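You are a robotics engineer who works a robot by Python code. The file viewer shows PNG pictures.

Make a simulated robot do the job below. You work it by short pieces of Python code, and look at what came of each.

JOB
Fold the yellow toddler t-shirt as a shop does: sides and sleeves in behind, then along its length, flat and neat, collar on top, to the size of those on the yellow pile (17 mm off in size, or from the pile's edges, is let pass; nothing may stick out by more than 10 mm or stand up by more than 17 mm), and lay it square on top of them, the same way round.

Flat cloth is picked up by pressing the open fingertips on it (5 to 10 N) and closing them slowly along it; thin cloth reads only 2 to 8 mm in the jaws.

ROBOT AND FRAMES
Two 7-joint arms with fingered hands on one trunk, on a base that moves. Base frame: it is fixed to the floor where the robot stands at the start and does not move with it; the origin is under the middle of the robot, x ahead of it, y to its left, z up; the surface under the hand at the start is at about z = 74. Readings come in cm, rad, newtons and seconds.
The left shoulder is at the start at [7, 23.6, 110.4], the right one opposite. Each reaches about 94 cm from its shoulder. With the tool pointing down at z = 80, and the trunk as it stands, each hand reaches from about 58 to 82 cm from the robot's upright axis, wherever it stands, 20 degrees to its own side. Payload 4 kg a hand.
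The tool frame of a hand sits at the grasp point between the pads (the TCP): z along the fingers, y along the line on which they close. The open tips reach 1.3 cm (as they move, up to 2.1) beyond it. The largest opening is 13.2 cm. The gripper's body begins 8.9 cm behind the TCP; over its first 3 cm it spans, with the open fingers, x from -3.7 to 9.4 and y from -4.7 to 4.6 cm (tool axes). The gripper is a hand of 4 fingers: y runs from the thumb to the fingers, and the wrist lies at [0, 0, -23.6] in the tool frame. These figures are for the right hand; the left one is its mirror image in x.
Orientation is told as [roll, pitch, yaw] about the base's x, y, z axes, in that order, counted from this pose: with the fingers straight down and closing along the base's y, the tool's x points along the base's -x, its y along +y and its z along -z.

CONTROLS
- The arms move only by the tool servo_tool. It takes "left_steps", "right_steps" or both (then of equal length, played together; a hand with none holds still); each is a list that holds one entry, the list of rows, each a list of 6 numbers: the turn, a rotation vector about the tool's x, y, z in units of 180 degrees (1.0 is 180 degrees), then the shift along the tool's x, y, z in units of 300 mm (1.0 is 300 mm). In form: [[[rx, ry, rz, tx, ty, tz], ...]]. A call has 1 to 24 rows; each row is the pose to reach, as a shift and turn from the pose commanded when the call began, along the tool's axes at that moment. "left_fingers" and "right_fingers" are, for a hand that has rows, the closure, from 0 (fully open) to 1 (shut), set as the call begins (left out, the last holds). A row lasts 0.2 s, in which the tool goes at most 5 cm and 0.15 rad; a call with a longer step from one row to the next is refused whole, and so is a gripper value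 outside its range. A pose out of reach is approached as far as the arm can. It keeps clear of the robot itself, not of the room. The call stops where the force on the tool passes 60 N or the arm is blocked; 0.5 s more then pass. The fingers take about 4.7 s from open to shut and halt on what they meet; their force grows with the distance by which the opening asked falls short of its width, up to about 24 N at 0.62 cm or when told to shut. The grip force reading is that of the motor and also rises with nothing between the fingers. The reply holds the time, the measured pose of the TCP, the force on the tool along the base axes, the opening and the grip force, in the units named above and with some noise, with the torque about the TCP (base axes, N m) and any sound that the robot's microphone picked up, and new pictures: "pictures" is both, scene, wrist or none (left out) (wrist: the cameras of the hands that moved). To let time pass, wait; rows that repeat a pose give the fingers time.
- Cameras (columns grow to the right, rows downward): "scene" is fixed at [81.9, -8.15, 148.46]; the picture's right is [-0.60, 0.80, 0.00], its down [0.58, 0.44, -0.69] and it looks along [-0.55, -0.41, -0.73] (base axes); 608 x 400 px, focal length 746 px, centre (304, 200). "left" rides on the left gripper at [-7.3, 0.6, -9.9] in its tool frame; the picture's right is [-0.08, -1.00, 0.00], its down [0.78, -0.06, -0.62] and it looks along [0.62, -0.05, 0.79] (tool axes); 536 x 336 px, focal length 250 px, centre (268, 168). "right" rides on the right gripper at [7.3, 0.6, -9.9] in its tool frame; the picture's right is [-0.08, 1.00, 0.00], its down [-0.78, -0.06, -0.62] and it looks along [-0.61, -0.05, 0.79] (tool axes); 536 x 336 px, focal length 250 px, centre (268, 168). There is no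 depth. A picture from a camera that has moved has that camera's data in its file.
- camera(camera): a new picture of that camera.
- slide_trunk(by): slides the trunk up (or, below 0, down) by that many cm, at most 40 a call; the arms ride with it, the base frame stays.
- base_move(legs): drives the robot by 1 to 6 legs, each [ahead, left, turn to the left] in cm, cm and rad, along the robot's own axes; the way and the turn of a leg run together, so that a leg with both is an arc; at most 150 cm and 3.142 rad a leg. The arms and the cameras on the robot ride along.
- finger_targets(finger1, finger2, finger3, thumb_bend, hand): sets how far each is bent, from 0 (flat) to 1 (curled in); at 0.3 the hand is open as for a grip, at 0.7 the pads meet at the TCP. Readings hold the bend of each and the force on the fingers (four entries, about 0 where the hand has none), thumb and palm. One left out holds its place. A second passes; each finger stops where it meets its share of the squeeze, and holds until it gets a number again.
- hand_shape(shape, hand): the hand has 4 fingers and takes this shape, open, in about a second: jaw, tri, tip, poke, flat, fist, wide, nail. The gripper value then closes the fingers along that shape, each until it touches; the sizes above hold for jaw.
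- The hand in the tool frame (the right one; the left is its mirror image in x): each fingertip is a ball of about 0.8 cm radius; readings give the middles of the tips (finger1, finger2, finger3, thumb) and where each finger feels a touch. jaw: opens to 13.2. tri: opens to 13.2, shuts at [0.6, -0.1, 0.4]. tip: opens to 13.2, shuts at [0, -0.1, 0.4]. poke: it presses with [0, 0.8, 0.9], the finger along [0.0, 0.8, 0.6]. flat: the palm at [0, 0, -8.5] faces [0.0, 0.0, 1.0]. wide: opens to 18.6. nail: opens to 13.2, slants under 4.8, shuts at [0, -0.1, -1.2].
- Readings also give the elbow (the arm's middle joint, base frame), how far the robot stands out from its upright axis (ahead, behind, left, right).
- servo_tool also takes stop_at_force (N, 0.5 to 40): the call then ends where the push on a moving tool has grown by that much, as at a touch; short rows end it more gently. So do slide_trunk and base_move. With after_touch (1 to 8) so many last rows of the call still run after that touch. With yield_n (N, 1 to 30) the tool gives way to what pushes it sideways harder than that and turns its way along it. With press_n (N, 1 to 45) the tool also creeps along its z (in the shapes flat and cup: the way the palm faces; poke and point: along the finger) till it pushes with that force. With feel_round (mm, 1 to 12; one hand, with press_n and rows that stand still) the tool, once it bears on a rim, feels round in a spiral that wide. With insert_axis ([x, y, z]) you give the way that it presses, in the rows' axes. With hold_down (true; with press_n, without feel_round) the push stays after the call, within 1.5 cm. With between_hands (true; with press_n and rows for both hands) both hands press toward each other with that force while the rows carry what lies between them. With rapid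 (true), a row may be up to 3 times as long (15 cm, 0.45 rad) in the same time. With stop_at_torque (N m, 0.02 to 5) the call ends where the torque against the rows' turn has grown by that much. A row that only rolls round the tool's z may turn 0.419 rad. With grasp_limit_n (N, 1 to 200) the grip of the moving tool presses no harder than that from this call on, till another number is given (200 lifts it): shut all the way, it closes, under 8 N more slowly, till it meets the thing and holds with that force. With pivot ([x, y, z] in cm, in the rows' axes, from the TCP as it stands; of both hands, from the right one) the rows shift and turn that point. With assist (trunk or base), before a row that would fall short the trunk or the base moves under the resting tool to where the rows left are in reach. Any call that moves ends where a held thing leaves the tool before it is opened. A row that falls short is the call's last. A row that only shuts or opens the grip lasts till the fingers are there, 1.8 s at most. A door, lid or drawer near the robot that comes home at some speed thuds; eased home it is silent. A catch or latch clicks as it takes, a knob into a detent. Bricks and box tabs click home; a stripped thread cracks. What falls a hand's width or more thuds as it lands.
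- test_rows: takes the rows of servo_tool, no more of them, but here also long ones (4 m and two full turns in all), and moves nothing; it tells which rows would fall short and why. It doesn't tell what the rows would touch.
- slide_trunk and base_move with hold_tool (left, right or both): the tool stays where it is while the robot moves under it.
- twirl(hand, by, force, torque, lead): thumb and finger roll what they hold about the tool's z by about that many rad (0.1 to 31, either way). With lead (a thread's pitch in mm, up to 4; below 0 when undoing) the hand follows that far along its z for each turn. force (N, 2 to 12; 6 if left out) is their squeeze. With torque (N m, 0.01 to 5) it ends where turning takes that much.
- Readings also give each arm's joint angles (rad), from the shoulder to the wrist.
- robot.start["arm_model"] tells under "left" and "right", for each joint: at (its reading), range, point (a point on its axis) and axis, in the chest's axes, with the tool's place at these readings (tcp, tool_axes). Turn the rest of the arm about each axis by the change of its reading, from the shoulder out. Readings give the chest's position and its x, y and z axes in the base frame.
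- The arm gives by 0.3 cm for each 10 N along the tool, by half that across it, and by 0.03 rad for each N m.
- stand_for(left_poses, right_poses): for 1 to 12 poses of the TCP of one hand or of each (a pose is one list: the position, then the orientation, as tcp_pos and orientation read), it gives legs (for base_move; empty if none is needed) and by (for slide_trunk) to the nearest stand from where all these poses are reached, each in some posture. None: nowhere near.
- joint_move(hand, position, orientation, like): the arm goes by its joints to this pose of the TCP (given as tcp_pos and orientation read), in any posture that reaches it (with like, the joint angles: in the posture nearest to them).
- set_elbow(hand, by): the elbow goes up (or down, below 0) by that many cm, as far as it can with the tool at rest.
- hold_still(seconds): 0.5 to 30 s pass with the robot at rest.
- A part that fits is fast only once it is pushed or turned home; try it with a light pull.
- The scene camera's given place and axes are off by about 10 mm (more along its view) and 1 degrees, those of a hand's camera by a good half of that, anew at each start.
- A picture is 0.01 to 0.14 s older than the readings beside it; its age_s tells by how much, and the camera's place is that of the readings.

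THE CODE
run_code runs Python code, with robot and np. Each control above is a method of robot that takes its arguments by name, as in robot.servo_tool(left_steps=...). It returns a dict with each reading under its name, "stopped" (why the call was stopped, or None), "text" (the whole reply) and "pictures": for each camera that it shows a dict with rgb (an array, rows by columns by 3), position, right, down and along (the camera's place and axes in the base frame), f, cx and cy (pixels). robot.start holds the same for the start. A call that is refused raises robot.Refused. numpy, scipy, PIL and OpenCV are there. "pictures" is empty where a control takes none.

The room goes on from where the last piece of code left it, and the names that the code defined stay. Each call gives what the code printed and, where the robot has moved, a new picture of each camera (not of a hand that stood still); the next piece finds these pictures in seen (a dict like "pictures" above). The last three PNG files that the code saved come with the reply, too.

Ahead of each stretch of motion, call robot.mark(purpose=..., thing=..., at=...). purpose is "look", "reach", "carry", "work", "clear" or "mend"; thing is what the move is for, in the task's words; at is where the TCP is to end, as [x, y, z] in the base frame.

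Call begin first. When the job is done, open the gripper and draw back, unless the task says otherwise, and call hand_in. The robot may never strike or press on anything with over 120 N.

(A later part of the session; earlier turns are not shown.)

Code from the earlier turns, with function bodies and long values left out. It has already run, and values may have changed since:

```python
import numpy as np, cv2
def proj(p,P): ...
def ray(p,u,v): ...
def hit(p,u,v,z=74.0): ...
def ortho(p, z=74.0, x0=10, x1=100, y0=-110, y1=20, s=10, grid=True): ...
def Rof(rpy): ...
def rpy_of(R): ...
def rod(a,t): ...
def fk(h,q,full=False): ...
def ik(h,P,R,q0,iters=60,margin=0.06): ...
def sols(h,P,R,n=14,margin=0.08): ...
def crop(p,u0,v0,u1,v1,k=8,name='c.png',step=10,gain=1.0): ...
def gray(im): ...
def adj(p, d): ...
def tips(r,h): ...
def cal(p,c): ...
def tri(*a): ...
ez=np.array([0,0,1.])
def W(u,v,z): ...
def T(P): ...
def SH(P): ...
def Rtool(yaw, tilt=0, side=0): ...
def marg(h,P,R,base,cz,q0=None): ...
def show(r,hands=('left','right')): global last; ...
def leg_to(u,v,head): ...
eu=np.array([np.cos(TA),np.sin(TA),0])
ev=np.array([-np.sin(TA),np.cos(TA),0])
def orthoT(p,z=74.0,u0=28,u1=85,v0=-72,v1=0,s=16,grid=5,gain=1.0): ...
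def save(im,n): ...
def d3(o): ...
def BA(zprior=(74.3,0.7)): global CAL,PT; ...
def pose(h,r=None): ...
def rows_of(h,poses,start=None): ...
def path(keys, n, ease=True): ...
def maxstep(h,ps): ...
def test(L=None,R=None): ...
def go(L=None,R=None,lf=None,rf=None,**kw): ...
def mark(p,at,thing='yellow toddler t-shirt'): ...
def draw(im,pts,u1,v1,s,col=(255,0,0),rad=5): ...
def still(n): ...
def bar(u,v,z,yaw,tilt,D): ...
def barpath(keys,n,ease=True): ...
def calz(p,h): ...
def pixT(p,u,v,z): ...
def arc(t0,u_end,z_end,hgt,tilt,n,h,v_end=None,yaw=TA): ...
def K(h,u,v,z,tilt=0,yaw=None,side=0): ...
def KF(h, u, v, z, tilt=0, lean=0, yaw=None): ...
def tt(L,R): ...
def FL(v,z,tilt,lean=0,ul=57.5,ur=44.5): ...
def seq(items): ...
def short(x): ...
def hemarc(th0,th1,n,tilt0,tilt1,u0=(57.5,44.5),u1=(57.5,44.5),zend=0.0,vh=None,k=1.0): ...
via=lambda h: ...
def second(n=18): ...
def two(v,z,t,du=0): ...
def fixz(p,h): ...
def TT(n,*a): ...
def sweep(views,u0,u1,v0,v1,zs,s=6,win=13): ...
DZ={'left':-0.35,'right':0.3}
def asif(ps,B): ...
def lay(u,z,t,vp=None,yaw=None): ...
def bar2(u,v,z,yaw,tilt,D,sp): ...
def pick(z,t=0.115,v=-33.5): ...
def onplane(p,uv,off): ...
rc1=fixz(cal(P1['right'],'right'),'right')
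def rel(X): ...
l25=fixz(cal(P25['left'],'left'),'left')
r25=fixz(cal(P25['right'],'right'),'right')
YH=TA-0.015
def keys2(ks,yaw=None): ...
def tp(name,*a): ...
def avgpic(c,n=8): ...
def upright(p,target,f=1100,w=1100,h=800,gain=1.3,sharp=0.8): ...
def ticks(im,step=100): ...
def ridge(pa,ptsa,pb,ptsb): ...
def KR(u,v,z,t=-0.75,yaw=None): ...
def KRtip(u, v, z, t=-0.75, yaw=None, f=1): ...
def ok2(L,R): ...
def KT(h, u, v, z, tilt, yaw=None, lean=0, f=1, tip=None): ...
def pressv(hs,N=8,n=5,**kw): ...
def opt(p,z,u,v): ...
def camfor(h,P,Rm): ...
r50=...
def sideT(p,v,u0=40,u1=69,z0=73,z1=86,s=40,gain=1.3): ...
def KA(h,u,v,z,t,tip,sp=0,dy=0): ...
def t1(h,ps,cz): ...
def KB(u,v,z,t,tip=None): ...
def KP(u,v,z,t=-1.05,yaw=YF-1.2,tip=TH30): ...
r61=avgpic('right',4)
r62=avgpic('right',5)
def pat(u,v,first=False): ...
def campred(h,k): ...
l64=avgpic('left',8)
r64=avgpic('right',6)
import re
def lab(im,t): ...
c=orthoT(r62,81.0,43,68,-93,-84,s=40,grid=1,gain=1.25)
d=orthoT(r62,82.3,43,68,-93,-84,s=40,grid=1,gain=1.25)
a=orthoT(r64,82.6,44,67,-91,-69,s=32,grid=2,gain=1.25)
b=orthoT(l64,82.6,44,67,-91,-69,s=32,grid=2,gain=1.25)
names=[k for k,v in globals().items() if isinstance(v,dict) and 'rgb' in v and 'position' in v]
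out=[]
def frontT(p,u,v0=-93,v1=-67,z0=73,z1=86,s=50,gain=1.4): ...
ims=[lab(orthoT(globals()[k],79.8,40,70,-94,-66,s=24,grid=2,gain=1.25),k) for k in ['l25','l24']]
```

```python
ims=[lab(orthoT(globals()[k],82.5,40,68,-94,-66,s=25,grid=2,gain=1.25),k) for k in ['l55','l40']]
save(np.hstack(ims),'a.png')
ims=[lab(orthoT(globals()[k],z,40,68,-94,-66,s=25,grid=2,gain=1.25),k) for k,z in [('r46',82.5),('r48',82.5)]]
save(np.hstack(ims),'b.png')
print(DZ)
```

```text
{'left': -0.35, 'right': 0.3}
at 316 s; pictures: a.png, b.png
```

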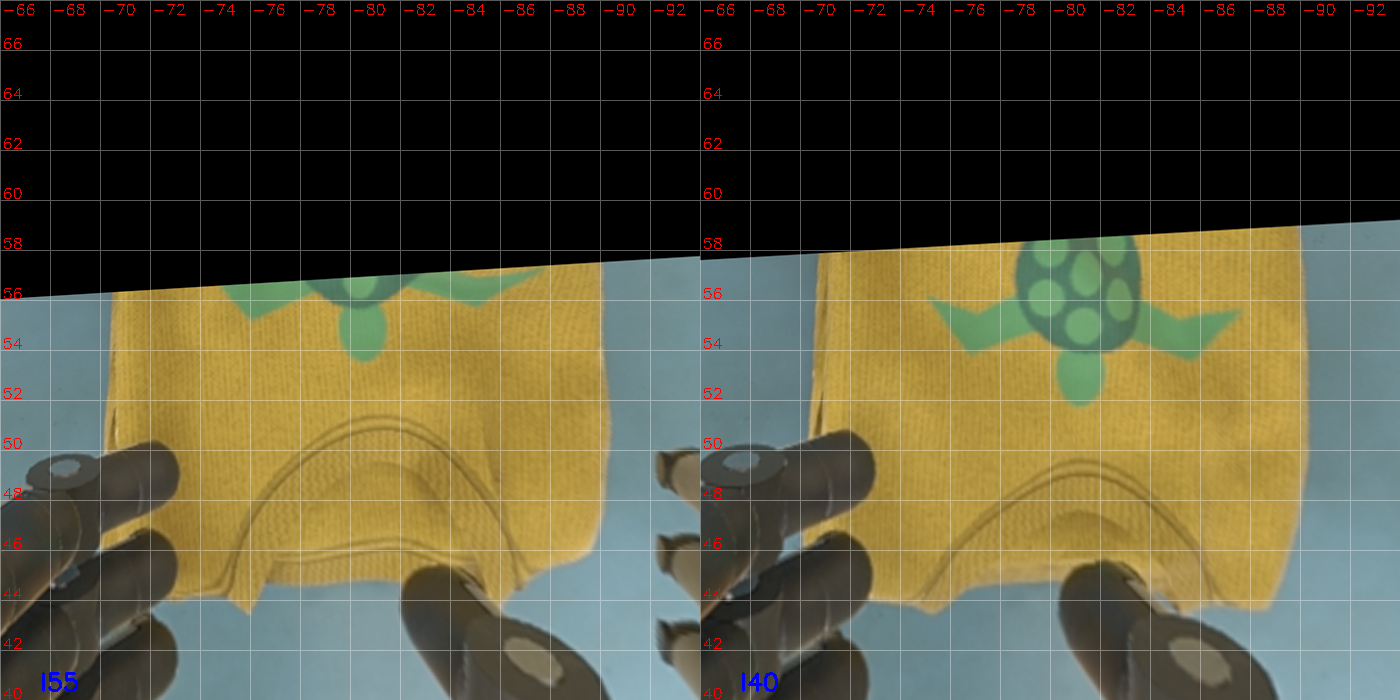

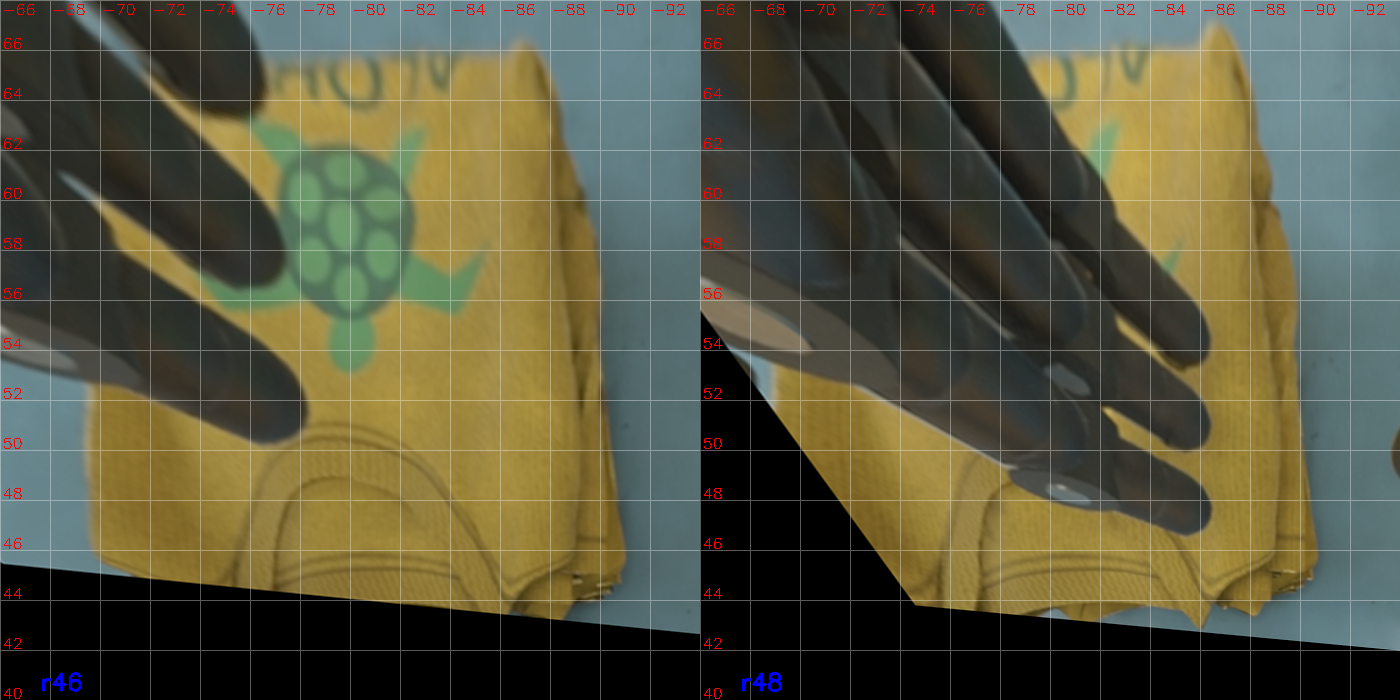

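```python
for a in [(44,-81,99,0,0),(46,-81,99,0,-0.1),(45,-81,97,0,-0.05)]:
    kk=KF('right',*a); c=campred('right',kk); print(a,T(c['position']).round(1))
    print(proj(c,np.array([W(43,-70,81),W(44,-90.5,81),W(57,-70,82),W(57,-90.5,82),W(66,-70,82),W(66,-89,82)]))[0].round().tolist())
    kl=K('left',53,-59,97,0,YH)
    print(ok2(path([pose('left'),kl],8),path([pose('right'),kk],8)))
```

```text
(44, -81, 99, 0, 0) [ 36.7 -80.4 109.2]
[[374.0, 39.0], [181.0, 65.0], [358.0, 156.0], [206.0, 165.0], [350.0, 203.0], [229.0, 209.0]]
ok [1.63 0.  ] [1.84 0.03]
True
(46, -81, 99, 0, -0.1) [ 39.7 -80.4 109.9]
[[374.0, 37.0], [180.0, 64.0], [361.0, 159.0], [204.0, 168.0], [354.0, 211.0], [227.0, 217.0]]
ok [1.63 0.  ] [1.75 0.04]
True
(45, -81, 97, 0, -0.05) [ 38.2 -80.4 107.6]
[[382.0, 41.0], [175.0, 69.0], [364.0, 166.0], [202.0, 176.0], [356.0, 217.0], [226.0, 223.0]]
ok [1.63 0.  ] [1.71 0.04]
True
at 316 s; pictures: scene
```

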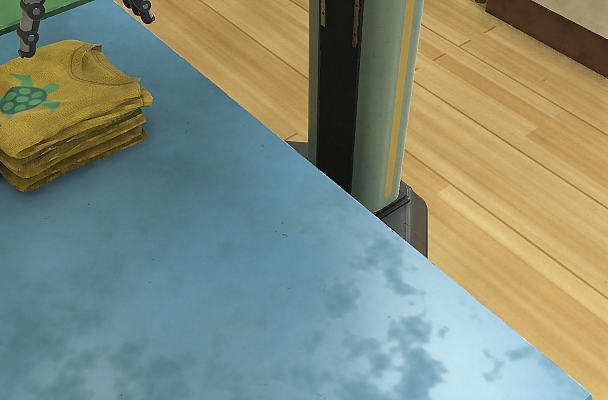

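```python
kk=KF('right',45,-81,99.5,0,-0.08); kl=K('left',53,-59,97,0,YH)
Ll=path([pose('left'),kl],8); Rr=path([pose('right'),kk],8)
assert ok2(Ll,Rr)
mark('look',kk[0],thing='width of the folded yellow t-shirt')
r=go(L=Ll,R=Rr,rf=0.0)
robot.hold_still(seconds=0.5)
r65=avgpic('right',10); l65=avgpic('left',8)
print(T(r65['position']),T(l65['position']))
save(np.hstack([lab(orthoT(r65,82.3,40,68,-94,-66,s=26,grid=2,gain=1.25),'r65 z82.3'),lab(orthoT(rc1,79.7,40,68,-94,-66,s=26,grid=2,gain=1.25),'rc1 z79.7')]),'a.png')
save(orthoT(r65,81.0,41,56,-93,-68,s=56,grid=1,gain=1.25),'b.png')
```

```text
ok [1.63 0.  ] [1.82 0.04]
t 319.2 stopped None base [-11.21, -79.19, -0.23] chest z 128.63
  left T [ 52.99 -58.95  96.66] rpy [-0.002, 0.003, 1.339] F [0.2, 0.3, 0.1] w 13.18 gf 0.0 ff [0.0, 0.0, 0.0, 0.1, 0.1, 0.1]
     q [1.937, 0.745, -2.068, 2.056, -1.23, 0.12, -0.309] elbow [ 40. -35. 137.]
  right T [ 44.94 -80.73  99.86] rpy [0.0, 0.079, -0.215] F [0.0, 0.3, 0.1] w 13.18 gf 0.1 ff [0.1, 0.0, 0.1, 0.0, 0.1, 0.0]
     q [1.916, 0.215, -1.852, 2.03, -1.222, 0.284, 1.794] elbow [  46. -108.  139.]
[ 38.808 -80.326 109.402] [ 52.782 -51.299 107.174]
at 320 s; pictures: scene, right, left, a.png, b.png
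```

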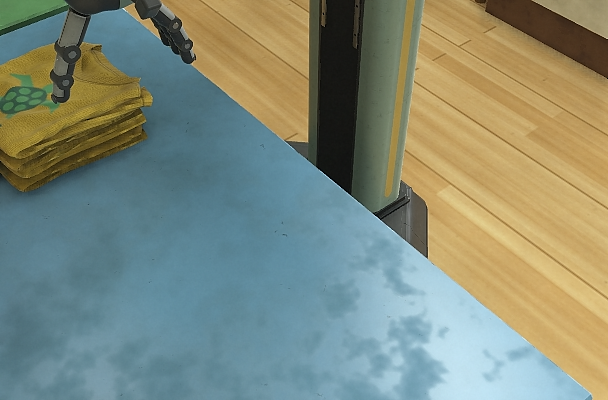

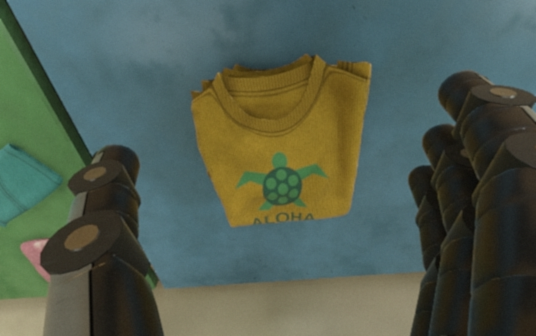

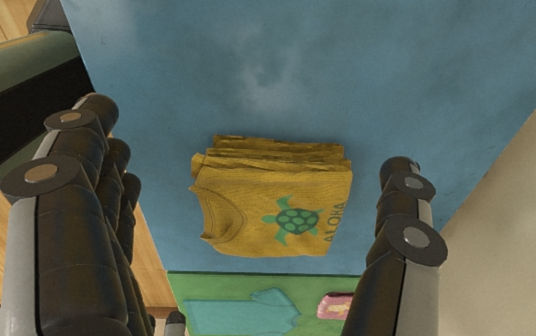

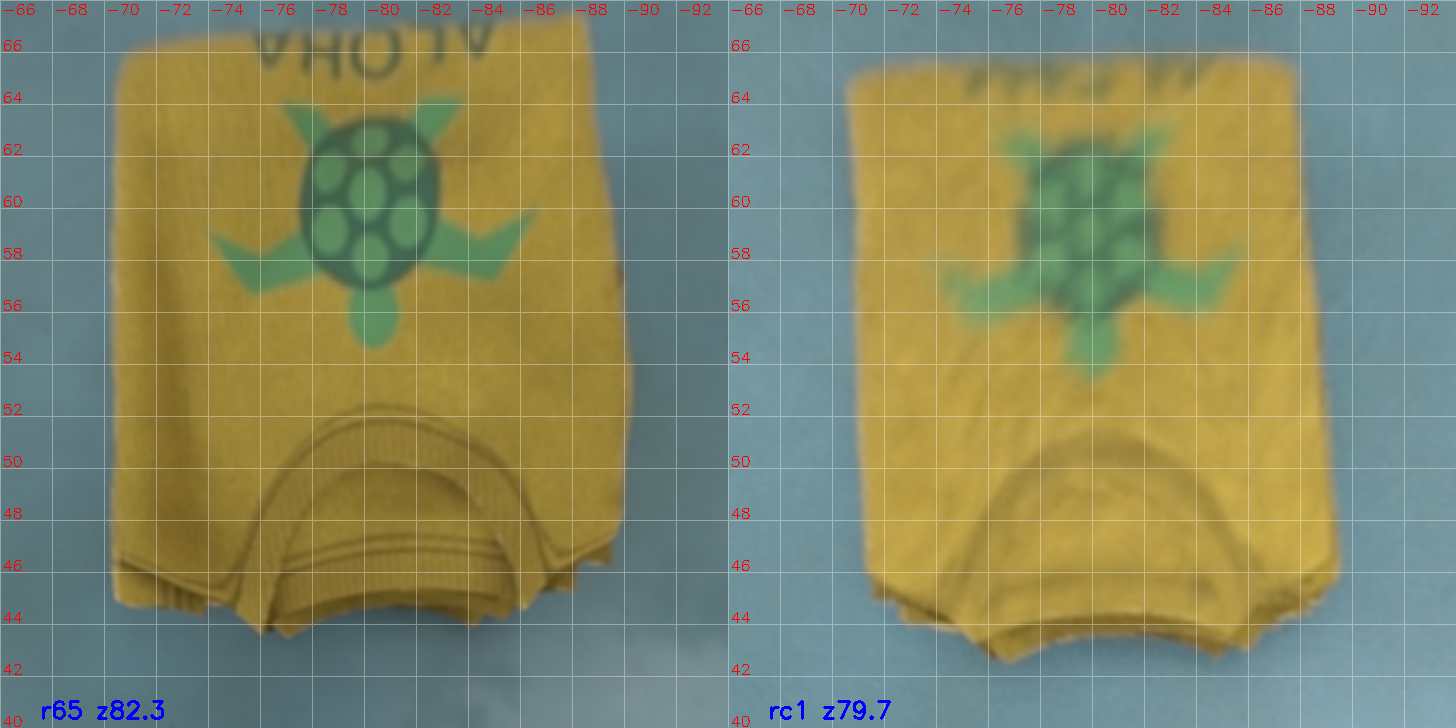

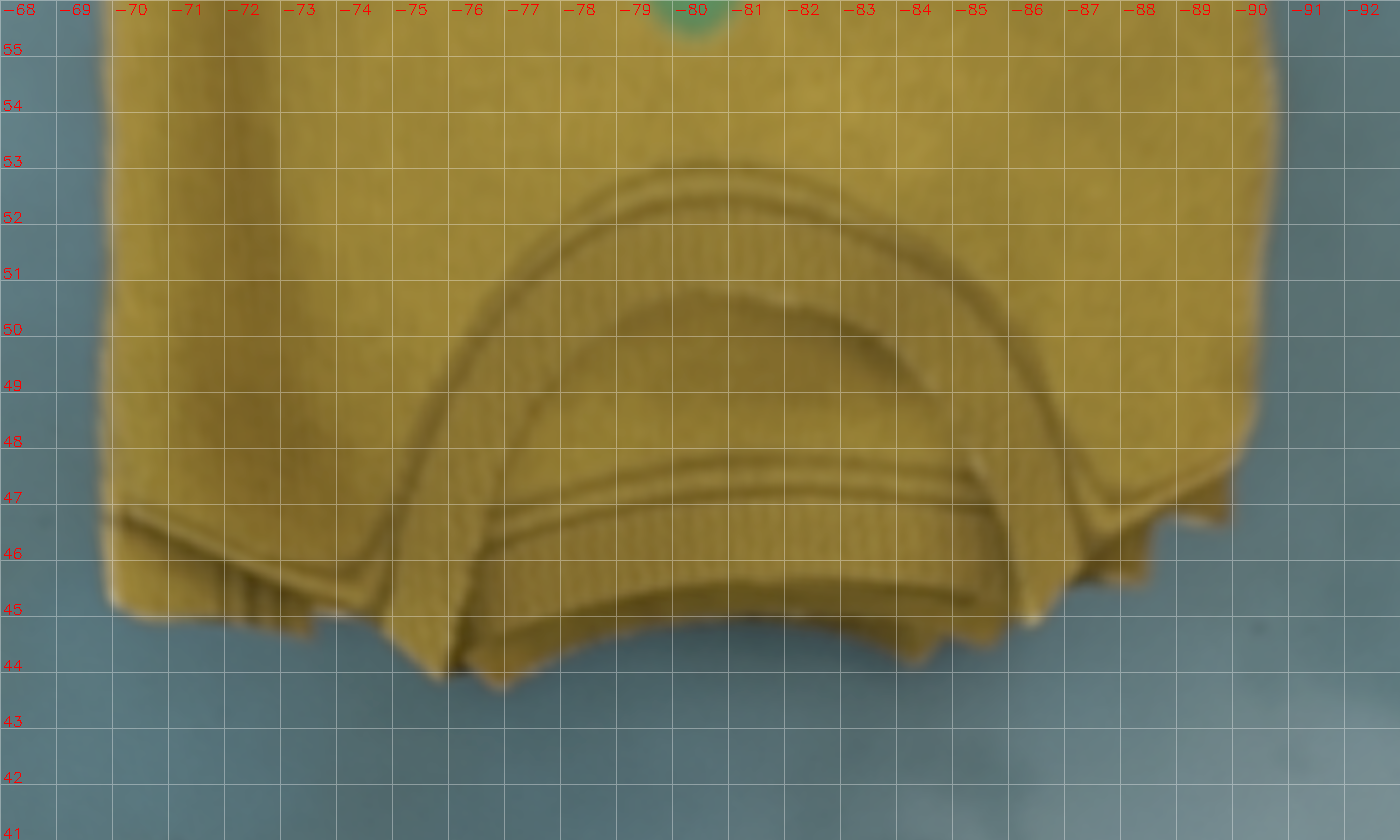

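```python
def sheet(ks,cols=3,w=536):
    ims=[]
    for k in ks:
        im=globals()[k]['rgb']; im=cv2.resize(im,(w,int(w*336/536)),interpolation=cv2.INTER_AREA)
        im=np.clip(255*(im/255.)**(1/1.2),0,255).astype('u1'); ims.append(lab(im,k))
    while len(ims)%cols: ims.append(ims[0]*0)
    return np.vstack([np.hstack(ims[i:i+cols]) for i in range(0,len(ims),cols)])
allk=[k for k in names if re.match(r'^[lrs]\d+[a-z]?$',k)]
print(sorted(allk,key=lambda k:(int(re.findall(r'\d+',k)[0]),k)))
save(sheet([k for k in ['l27','r27','s27','l30','r30','s30','l31','r31','s31'] if k in globals()]),'a.png')
save(sheet([k for k in ['l33','r33','s33','l35','r35','s35','l37','r37','s37','l39','r39','s39'] if k in globals()]),'b.png')
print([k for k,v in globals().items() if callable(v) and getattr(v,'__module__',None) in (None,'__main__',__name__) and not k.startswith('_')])
```

```text
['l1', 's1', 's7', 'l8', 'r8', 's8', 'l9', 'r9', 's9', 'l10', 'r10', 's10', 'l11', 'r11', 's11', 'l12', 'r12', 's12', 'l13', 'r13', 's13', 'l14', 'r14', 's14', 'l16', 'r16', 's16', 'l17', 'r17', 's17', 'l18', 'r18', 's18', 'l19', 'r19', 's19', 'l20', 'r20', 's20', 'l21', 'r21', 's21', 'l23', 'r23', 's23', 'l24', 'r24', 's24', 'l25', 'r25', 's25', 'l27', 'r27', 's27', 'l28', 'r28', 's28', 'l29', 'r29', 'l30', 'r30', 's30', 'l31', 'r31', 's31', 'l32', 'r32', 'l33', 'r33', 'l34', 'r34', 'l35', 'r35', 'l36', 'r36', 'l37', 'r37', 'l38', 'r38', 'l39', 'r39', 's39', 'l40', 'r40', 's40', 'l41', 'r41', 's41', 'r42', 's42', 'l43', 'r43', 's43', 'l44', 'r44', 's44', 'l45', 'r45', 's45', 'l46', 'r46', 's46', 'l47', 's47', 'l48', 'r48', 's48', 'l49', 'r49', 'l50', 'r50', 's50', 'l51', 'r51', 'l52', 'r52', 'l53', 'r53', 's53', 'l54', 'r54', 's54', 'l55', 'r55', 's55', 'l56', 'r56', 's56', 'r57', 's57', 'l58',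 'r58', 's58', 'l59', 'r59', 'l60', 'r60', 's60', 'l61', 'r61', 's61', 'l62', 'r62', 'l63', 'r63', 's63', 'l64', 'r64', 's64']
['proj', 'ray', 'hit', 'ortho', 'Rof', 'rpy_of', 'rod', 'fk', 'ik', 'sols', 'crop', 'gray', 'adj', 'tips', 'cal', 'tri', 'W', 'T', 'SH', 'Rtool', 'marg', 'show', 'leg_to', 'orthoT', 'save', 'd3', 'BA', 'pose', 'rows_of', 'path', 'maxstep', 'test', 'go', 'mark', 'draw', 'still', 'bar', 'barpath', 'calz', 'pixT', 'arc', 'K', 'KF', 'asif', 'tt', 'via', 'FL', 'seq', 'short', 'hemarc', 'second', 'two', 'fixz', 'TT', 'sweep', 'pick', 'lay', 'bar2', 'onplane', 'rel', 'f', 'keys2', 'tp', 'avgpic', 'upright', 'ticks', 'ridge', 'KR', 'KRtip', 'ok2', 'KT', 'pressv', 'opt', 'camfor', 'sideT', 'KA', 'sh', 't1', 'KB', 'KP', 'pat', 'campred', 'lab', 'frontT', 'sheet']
at 320 s; pictures: a.png, b.png
```

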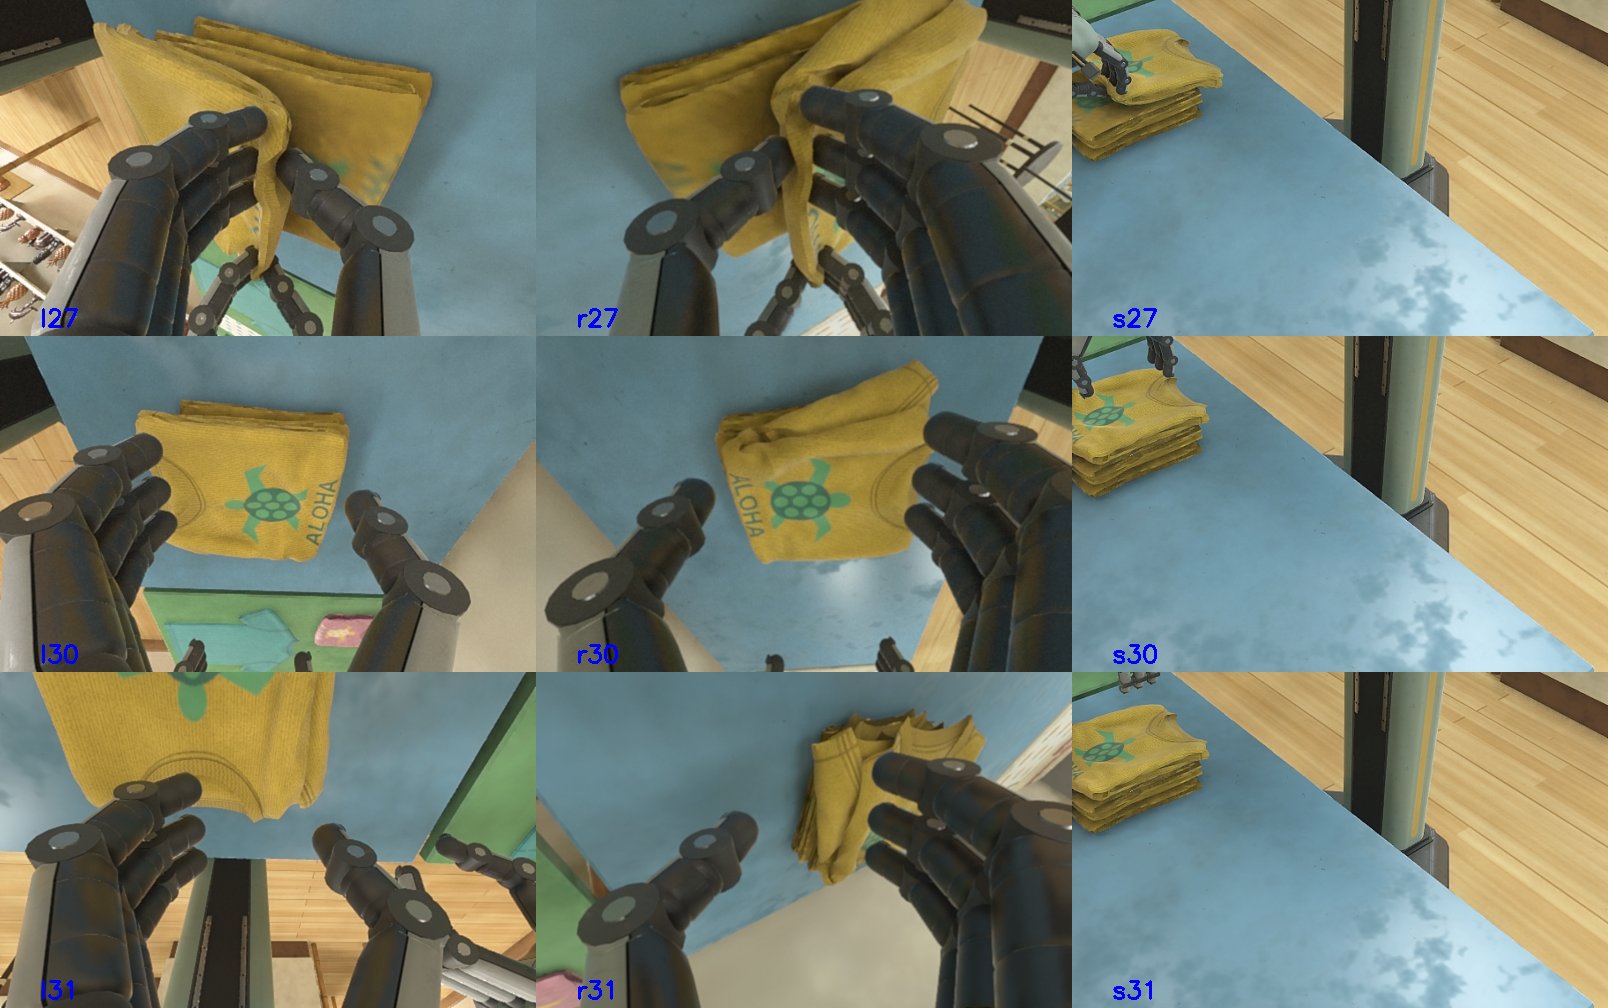

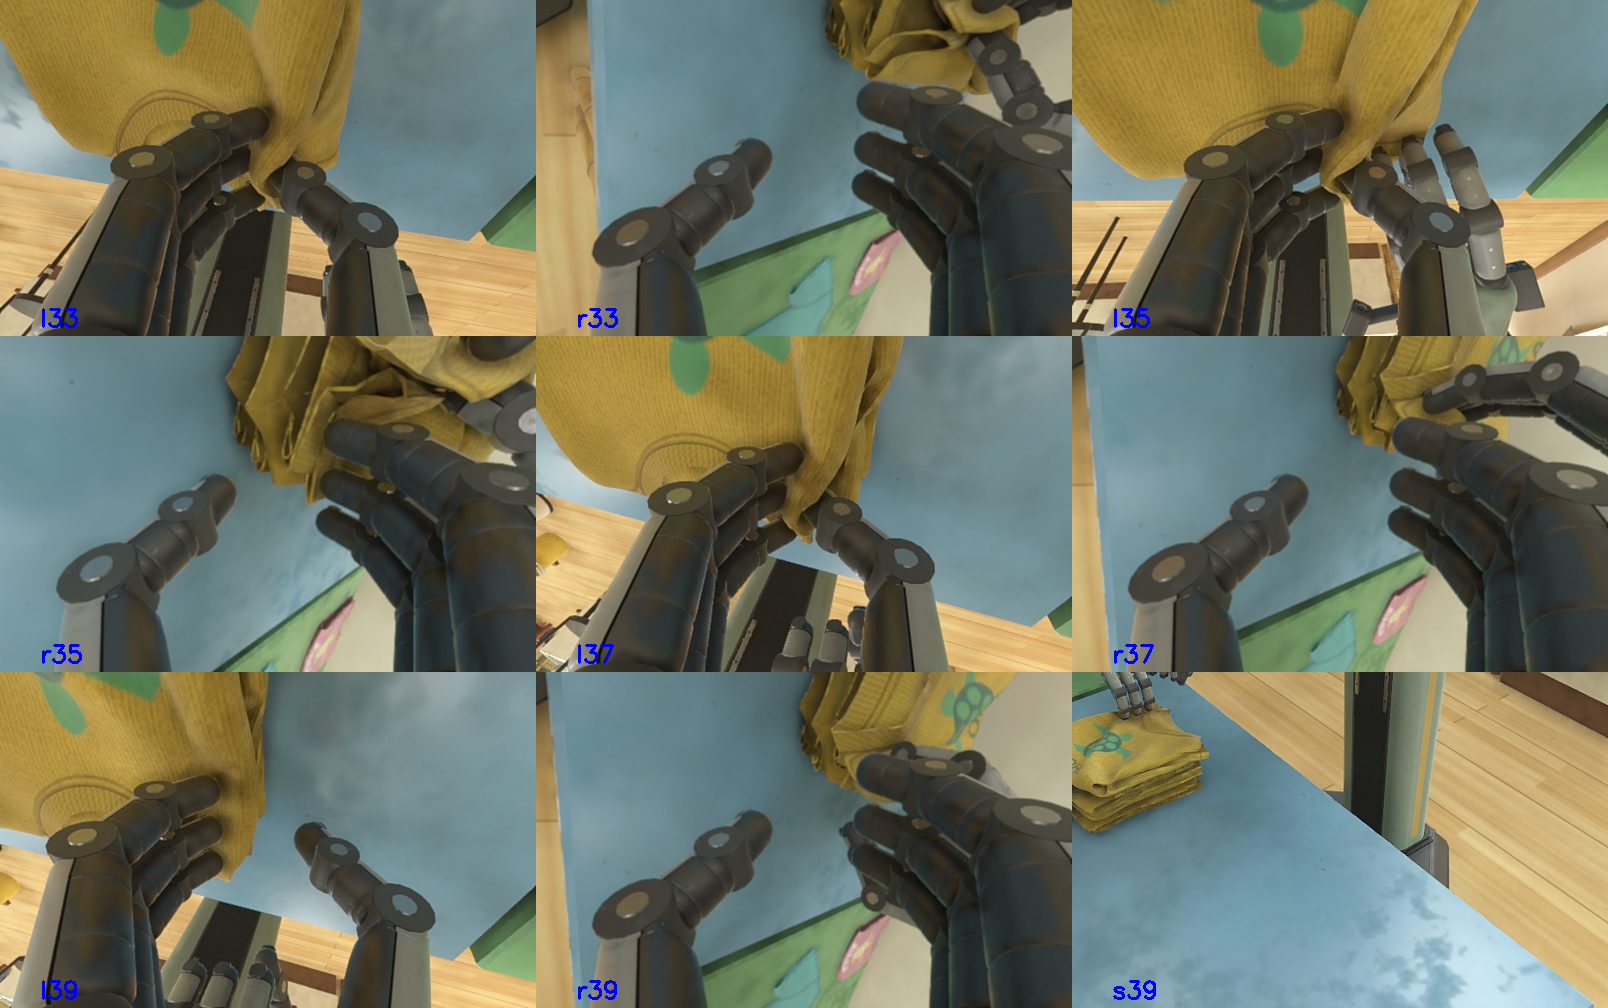

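```python
def sheet2(ks,cols=3,w=608):
    ims=[]
    for k in ks:
        im=globals()[k]['rgb']; im=cv2.resize(im,(w,int(w*400/608)),interpolation=cv2.INTER_AREA)
        ims.append(lab(im,k))
    while len(ims)%cols: ims.append(ims[0]*0)
    return np.vstack([np.hstack(ims[i:i+cols]) for i in range(0,len(ims),cols)])
save(sheet2(['s1','s7','s8','s9','s10','s11','s12','s13','s14'],w=520),'a.png')
save(sheet2(['s16','s17','s18','s19','s20','s21','s23','s24','s25'],w=520),'b.png')
save(np.hstack([lab(orthoT(globals()[k],75.0,28,85,-62,-14,s=14,grid=5,gain=1.1),k) for k in ['s18','s19']]),'c.png')
```

```text
at 320 s; pictures: a.png, b.png, c.png
```

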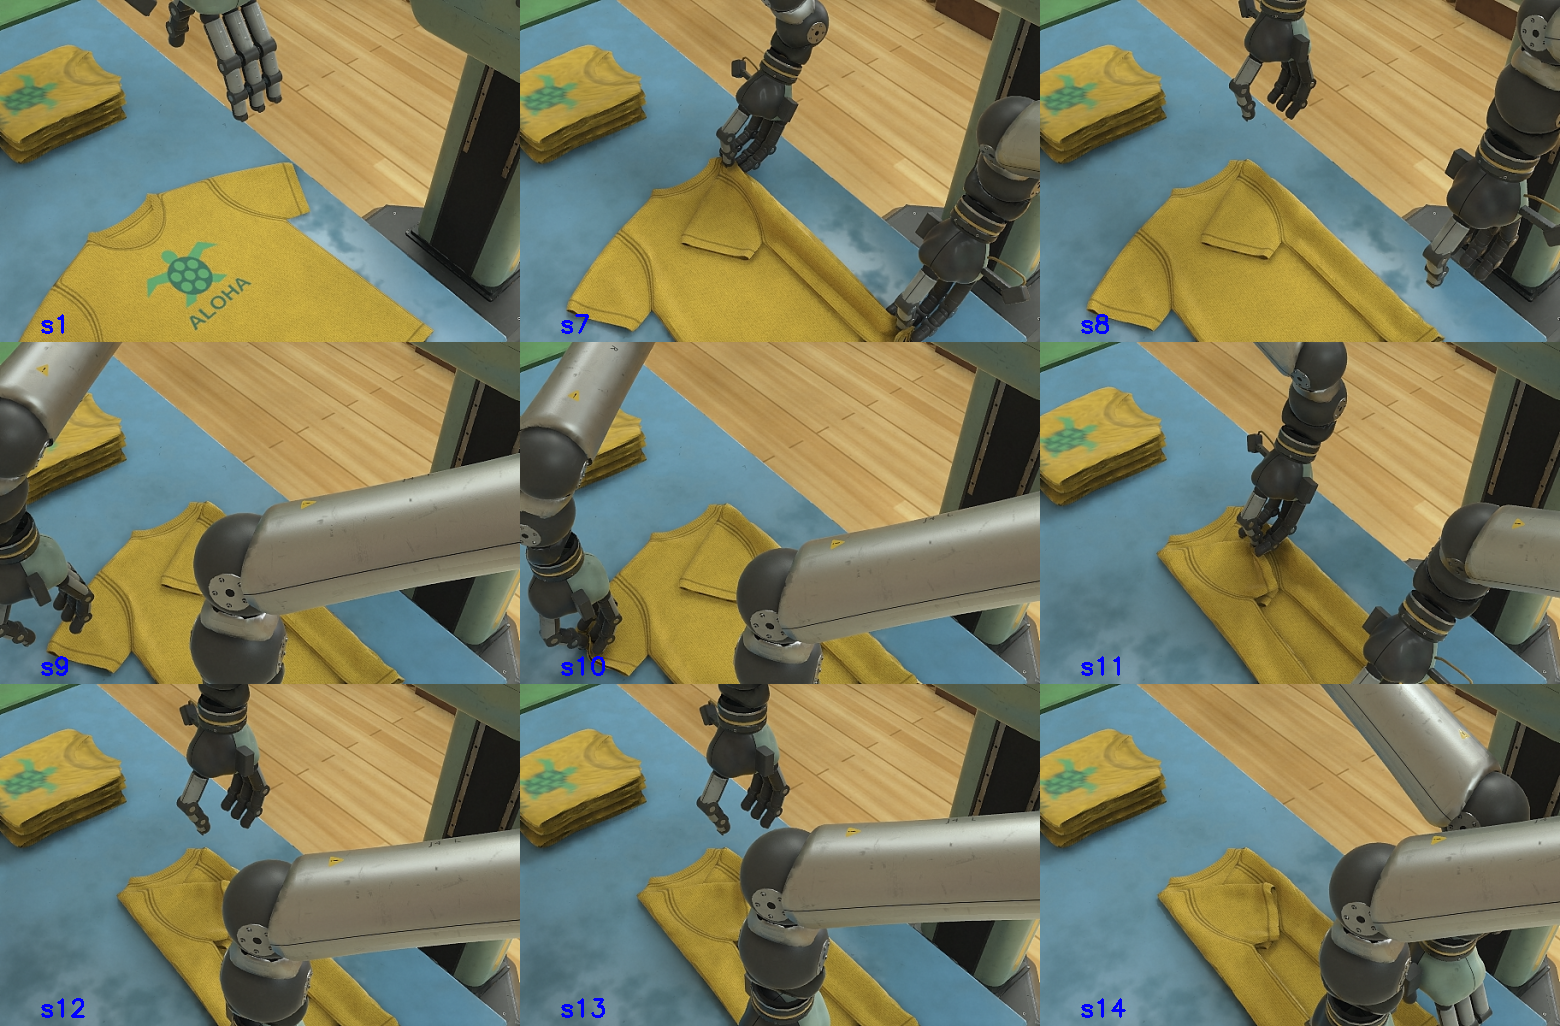

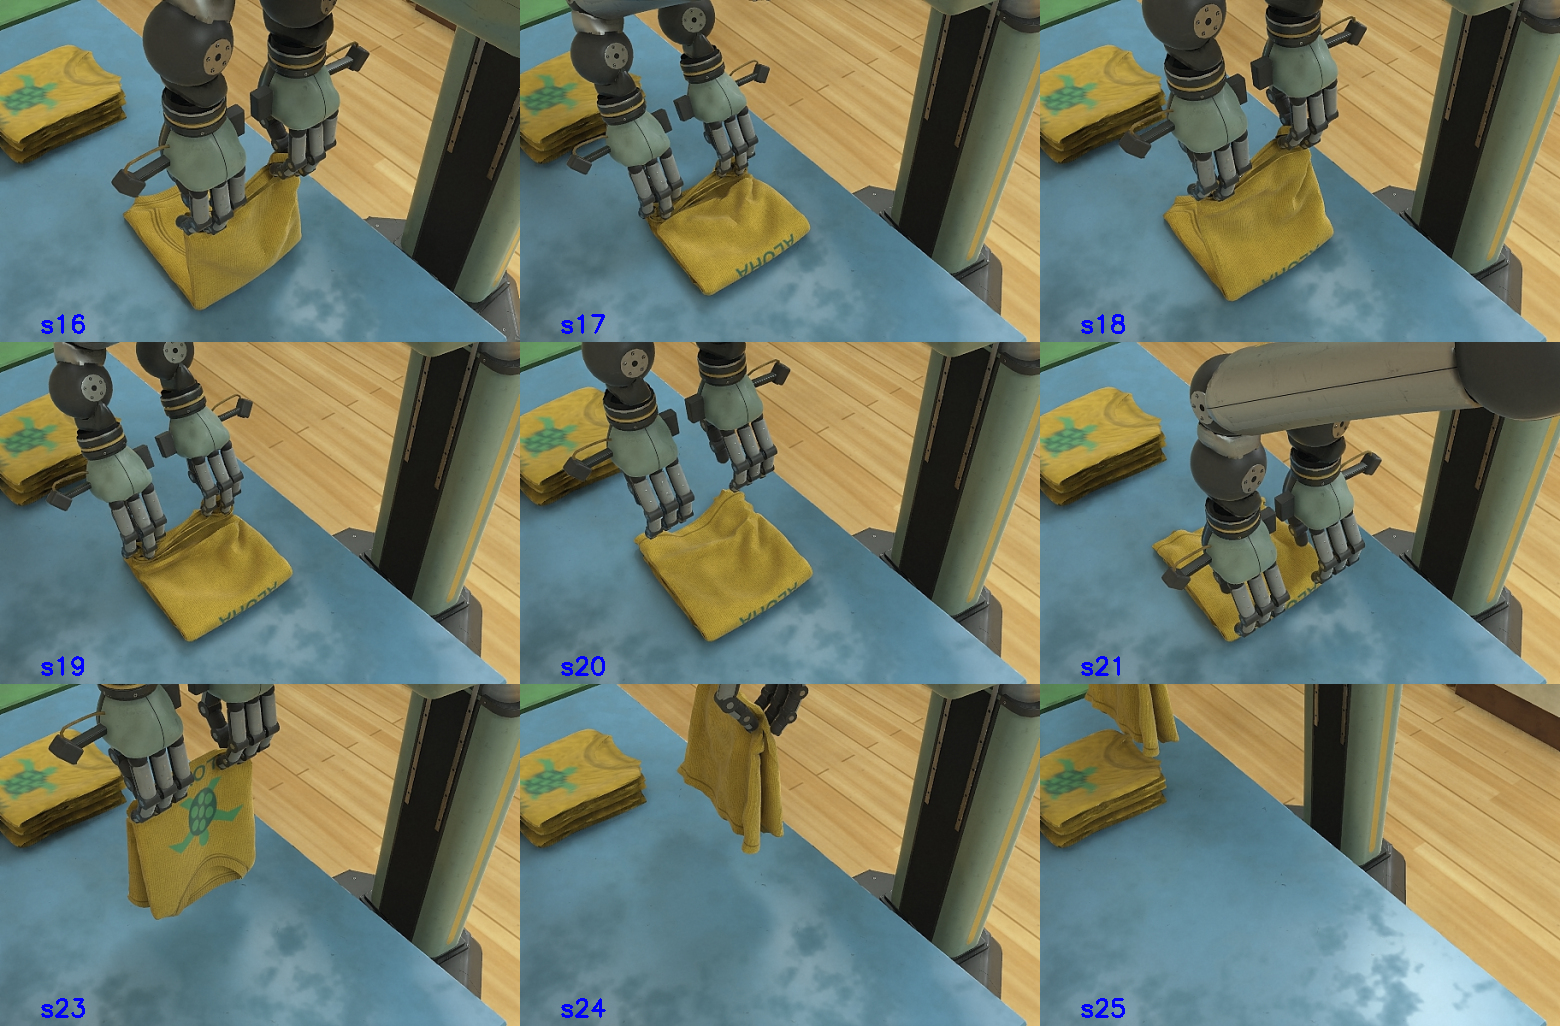

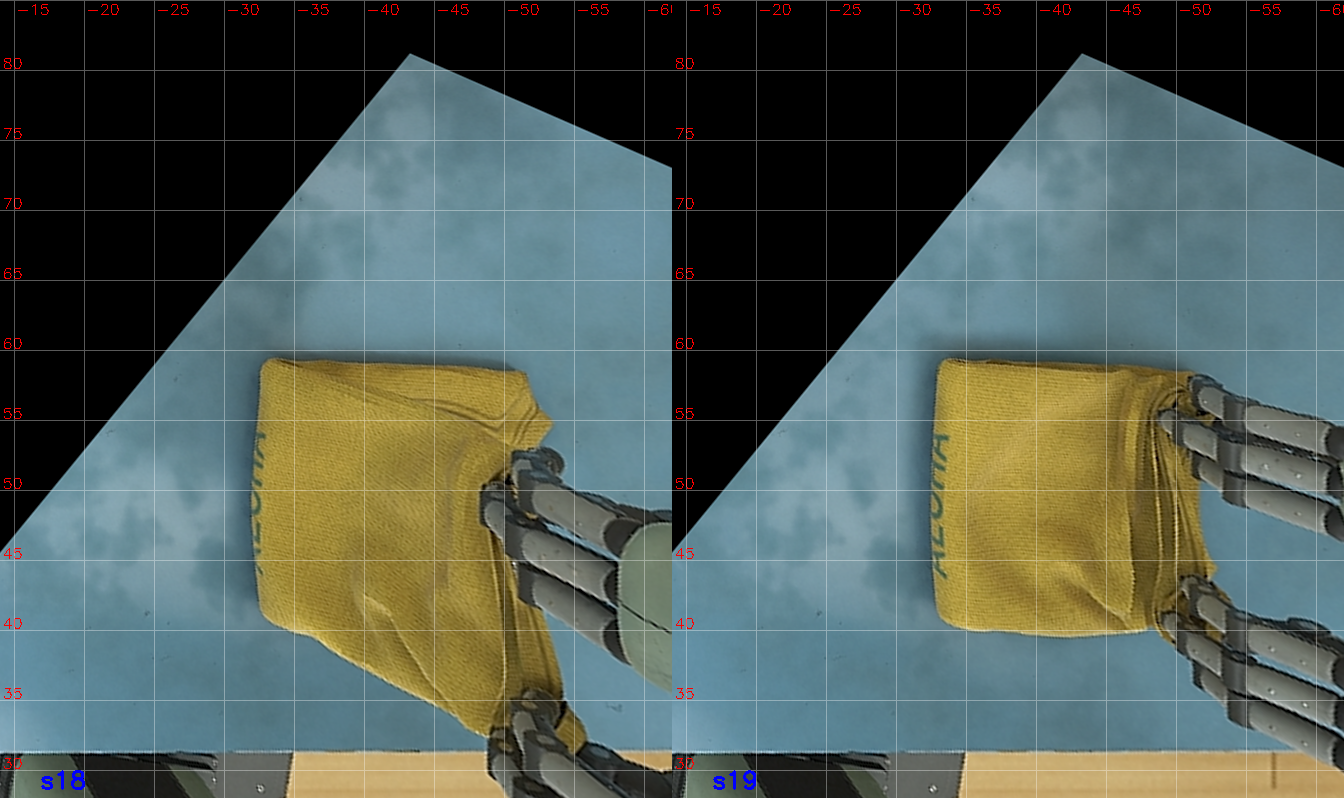

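```python
save(np.hstack([lab(orthoT(globals()[k],z,28,80,-60,-4,s=14,grid=5,gain=1.1),k) for k,z in [('s8',74.7),('s14',75.3)]]),'a.png')
save(sheet(['l12','r12','l13','r13','l14','r14'],cols=2,w=700),'b.png')
save(np.hstack([lab(orthoT(globals()[k],z,34,66,-58,-6,s=15,grid=2,gain=1.15),k) for k,z in [('r13',75.3),('l13',75.0)]]),'c.png')
for k in ['l12','r12','l13','r13','l14','r14']: print(k,T(globals()[k]['position']).round(0))
```

```text
l12 [62. -6. 89.]
r12 [ 44. -52.  98.]
l13 [60. -8. 90.]
r13 [ 44. -52.  98.]
l14 [ 65. -12.  89.]
r14 [ 38. -12.  89.]
at 320 s; pictures: a.png, b.png, c.png
```

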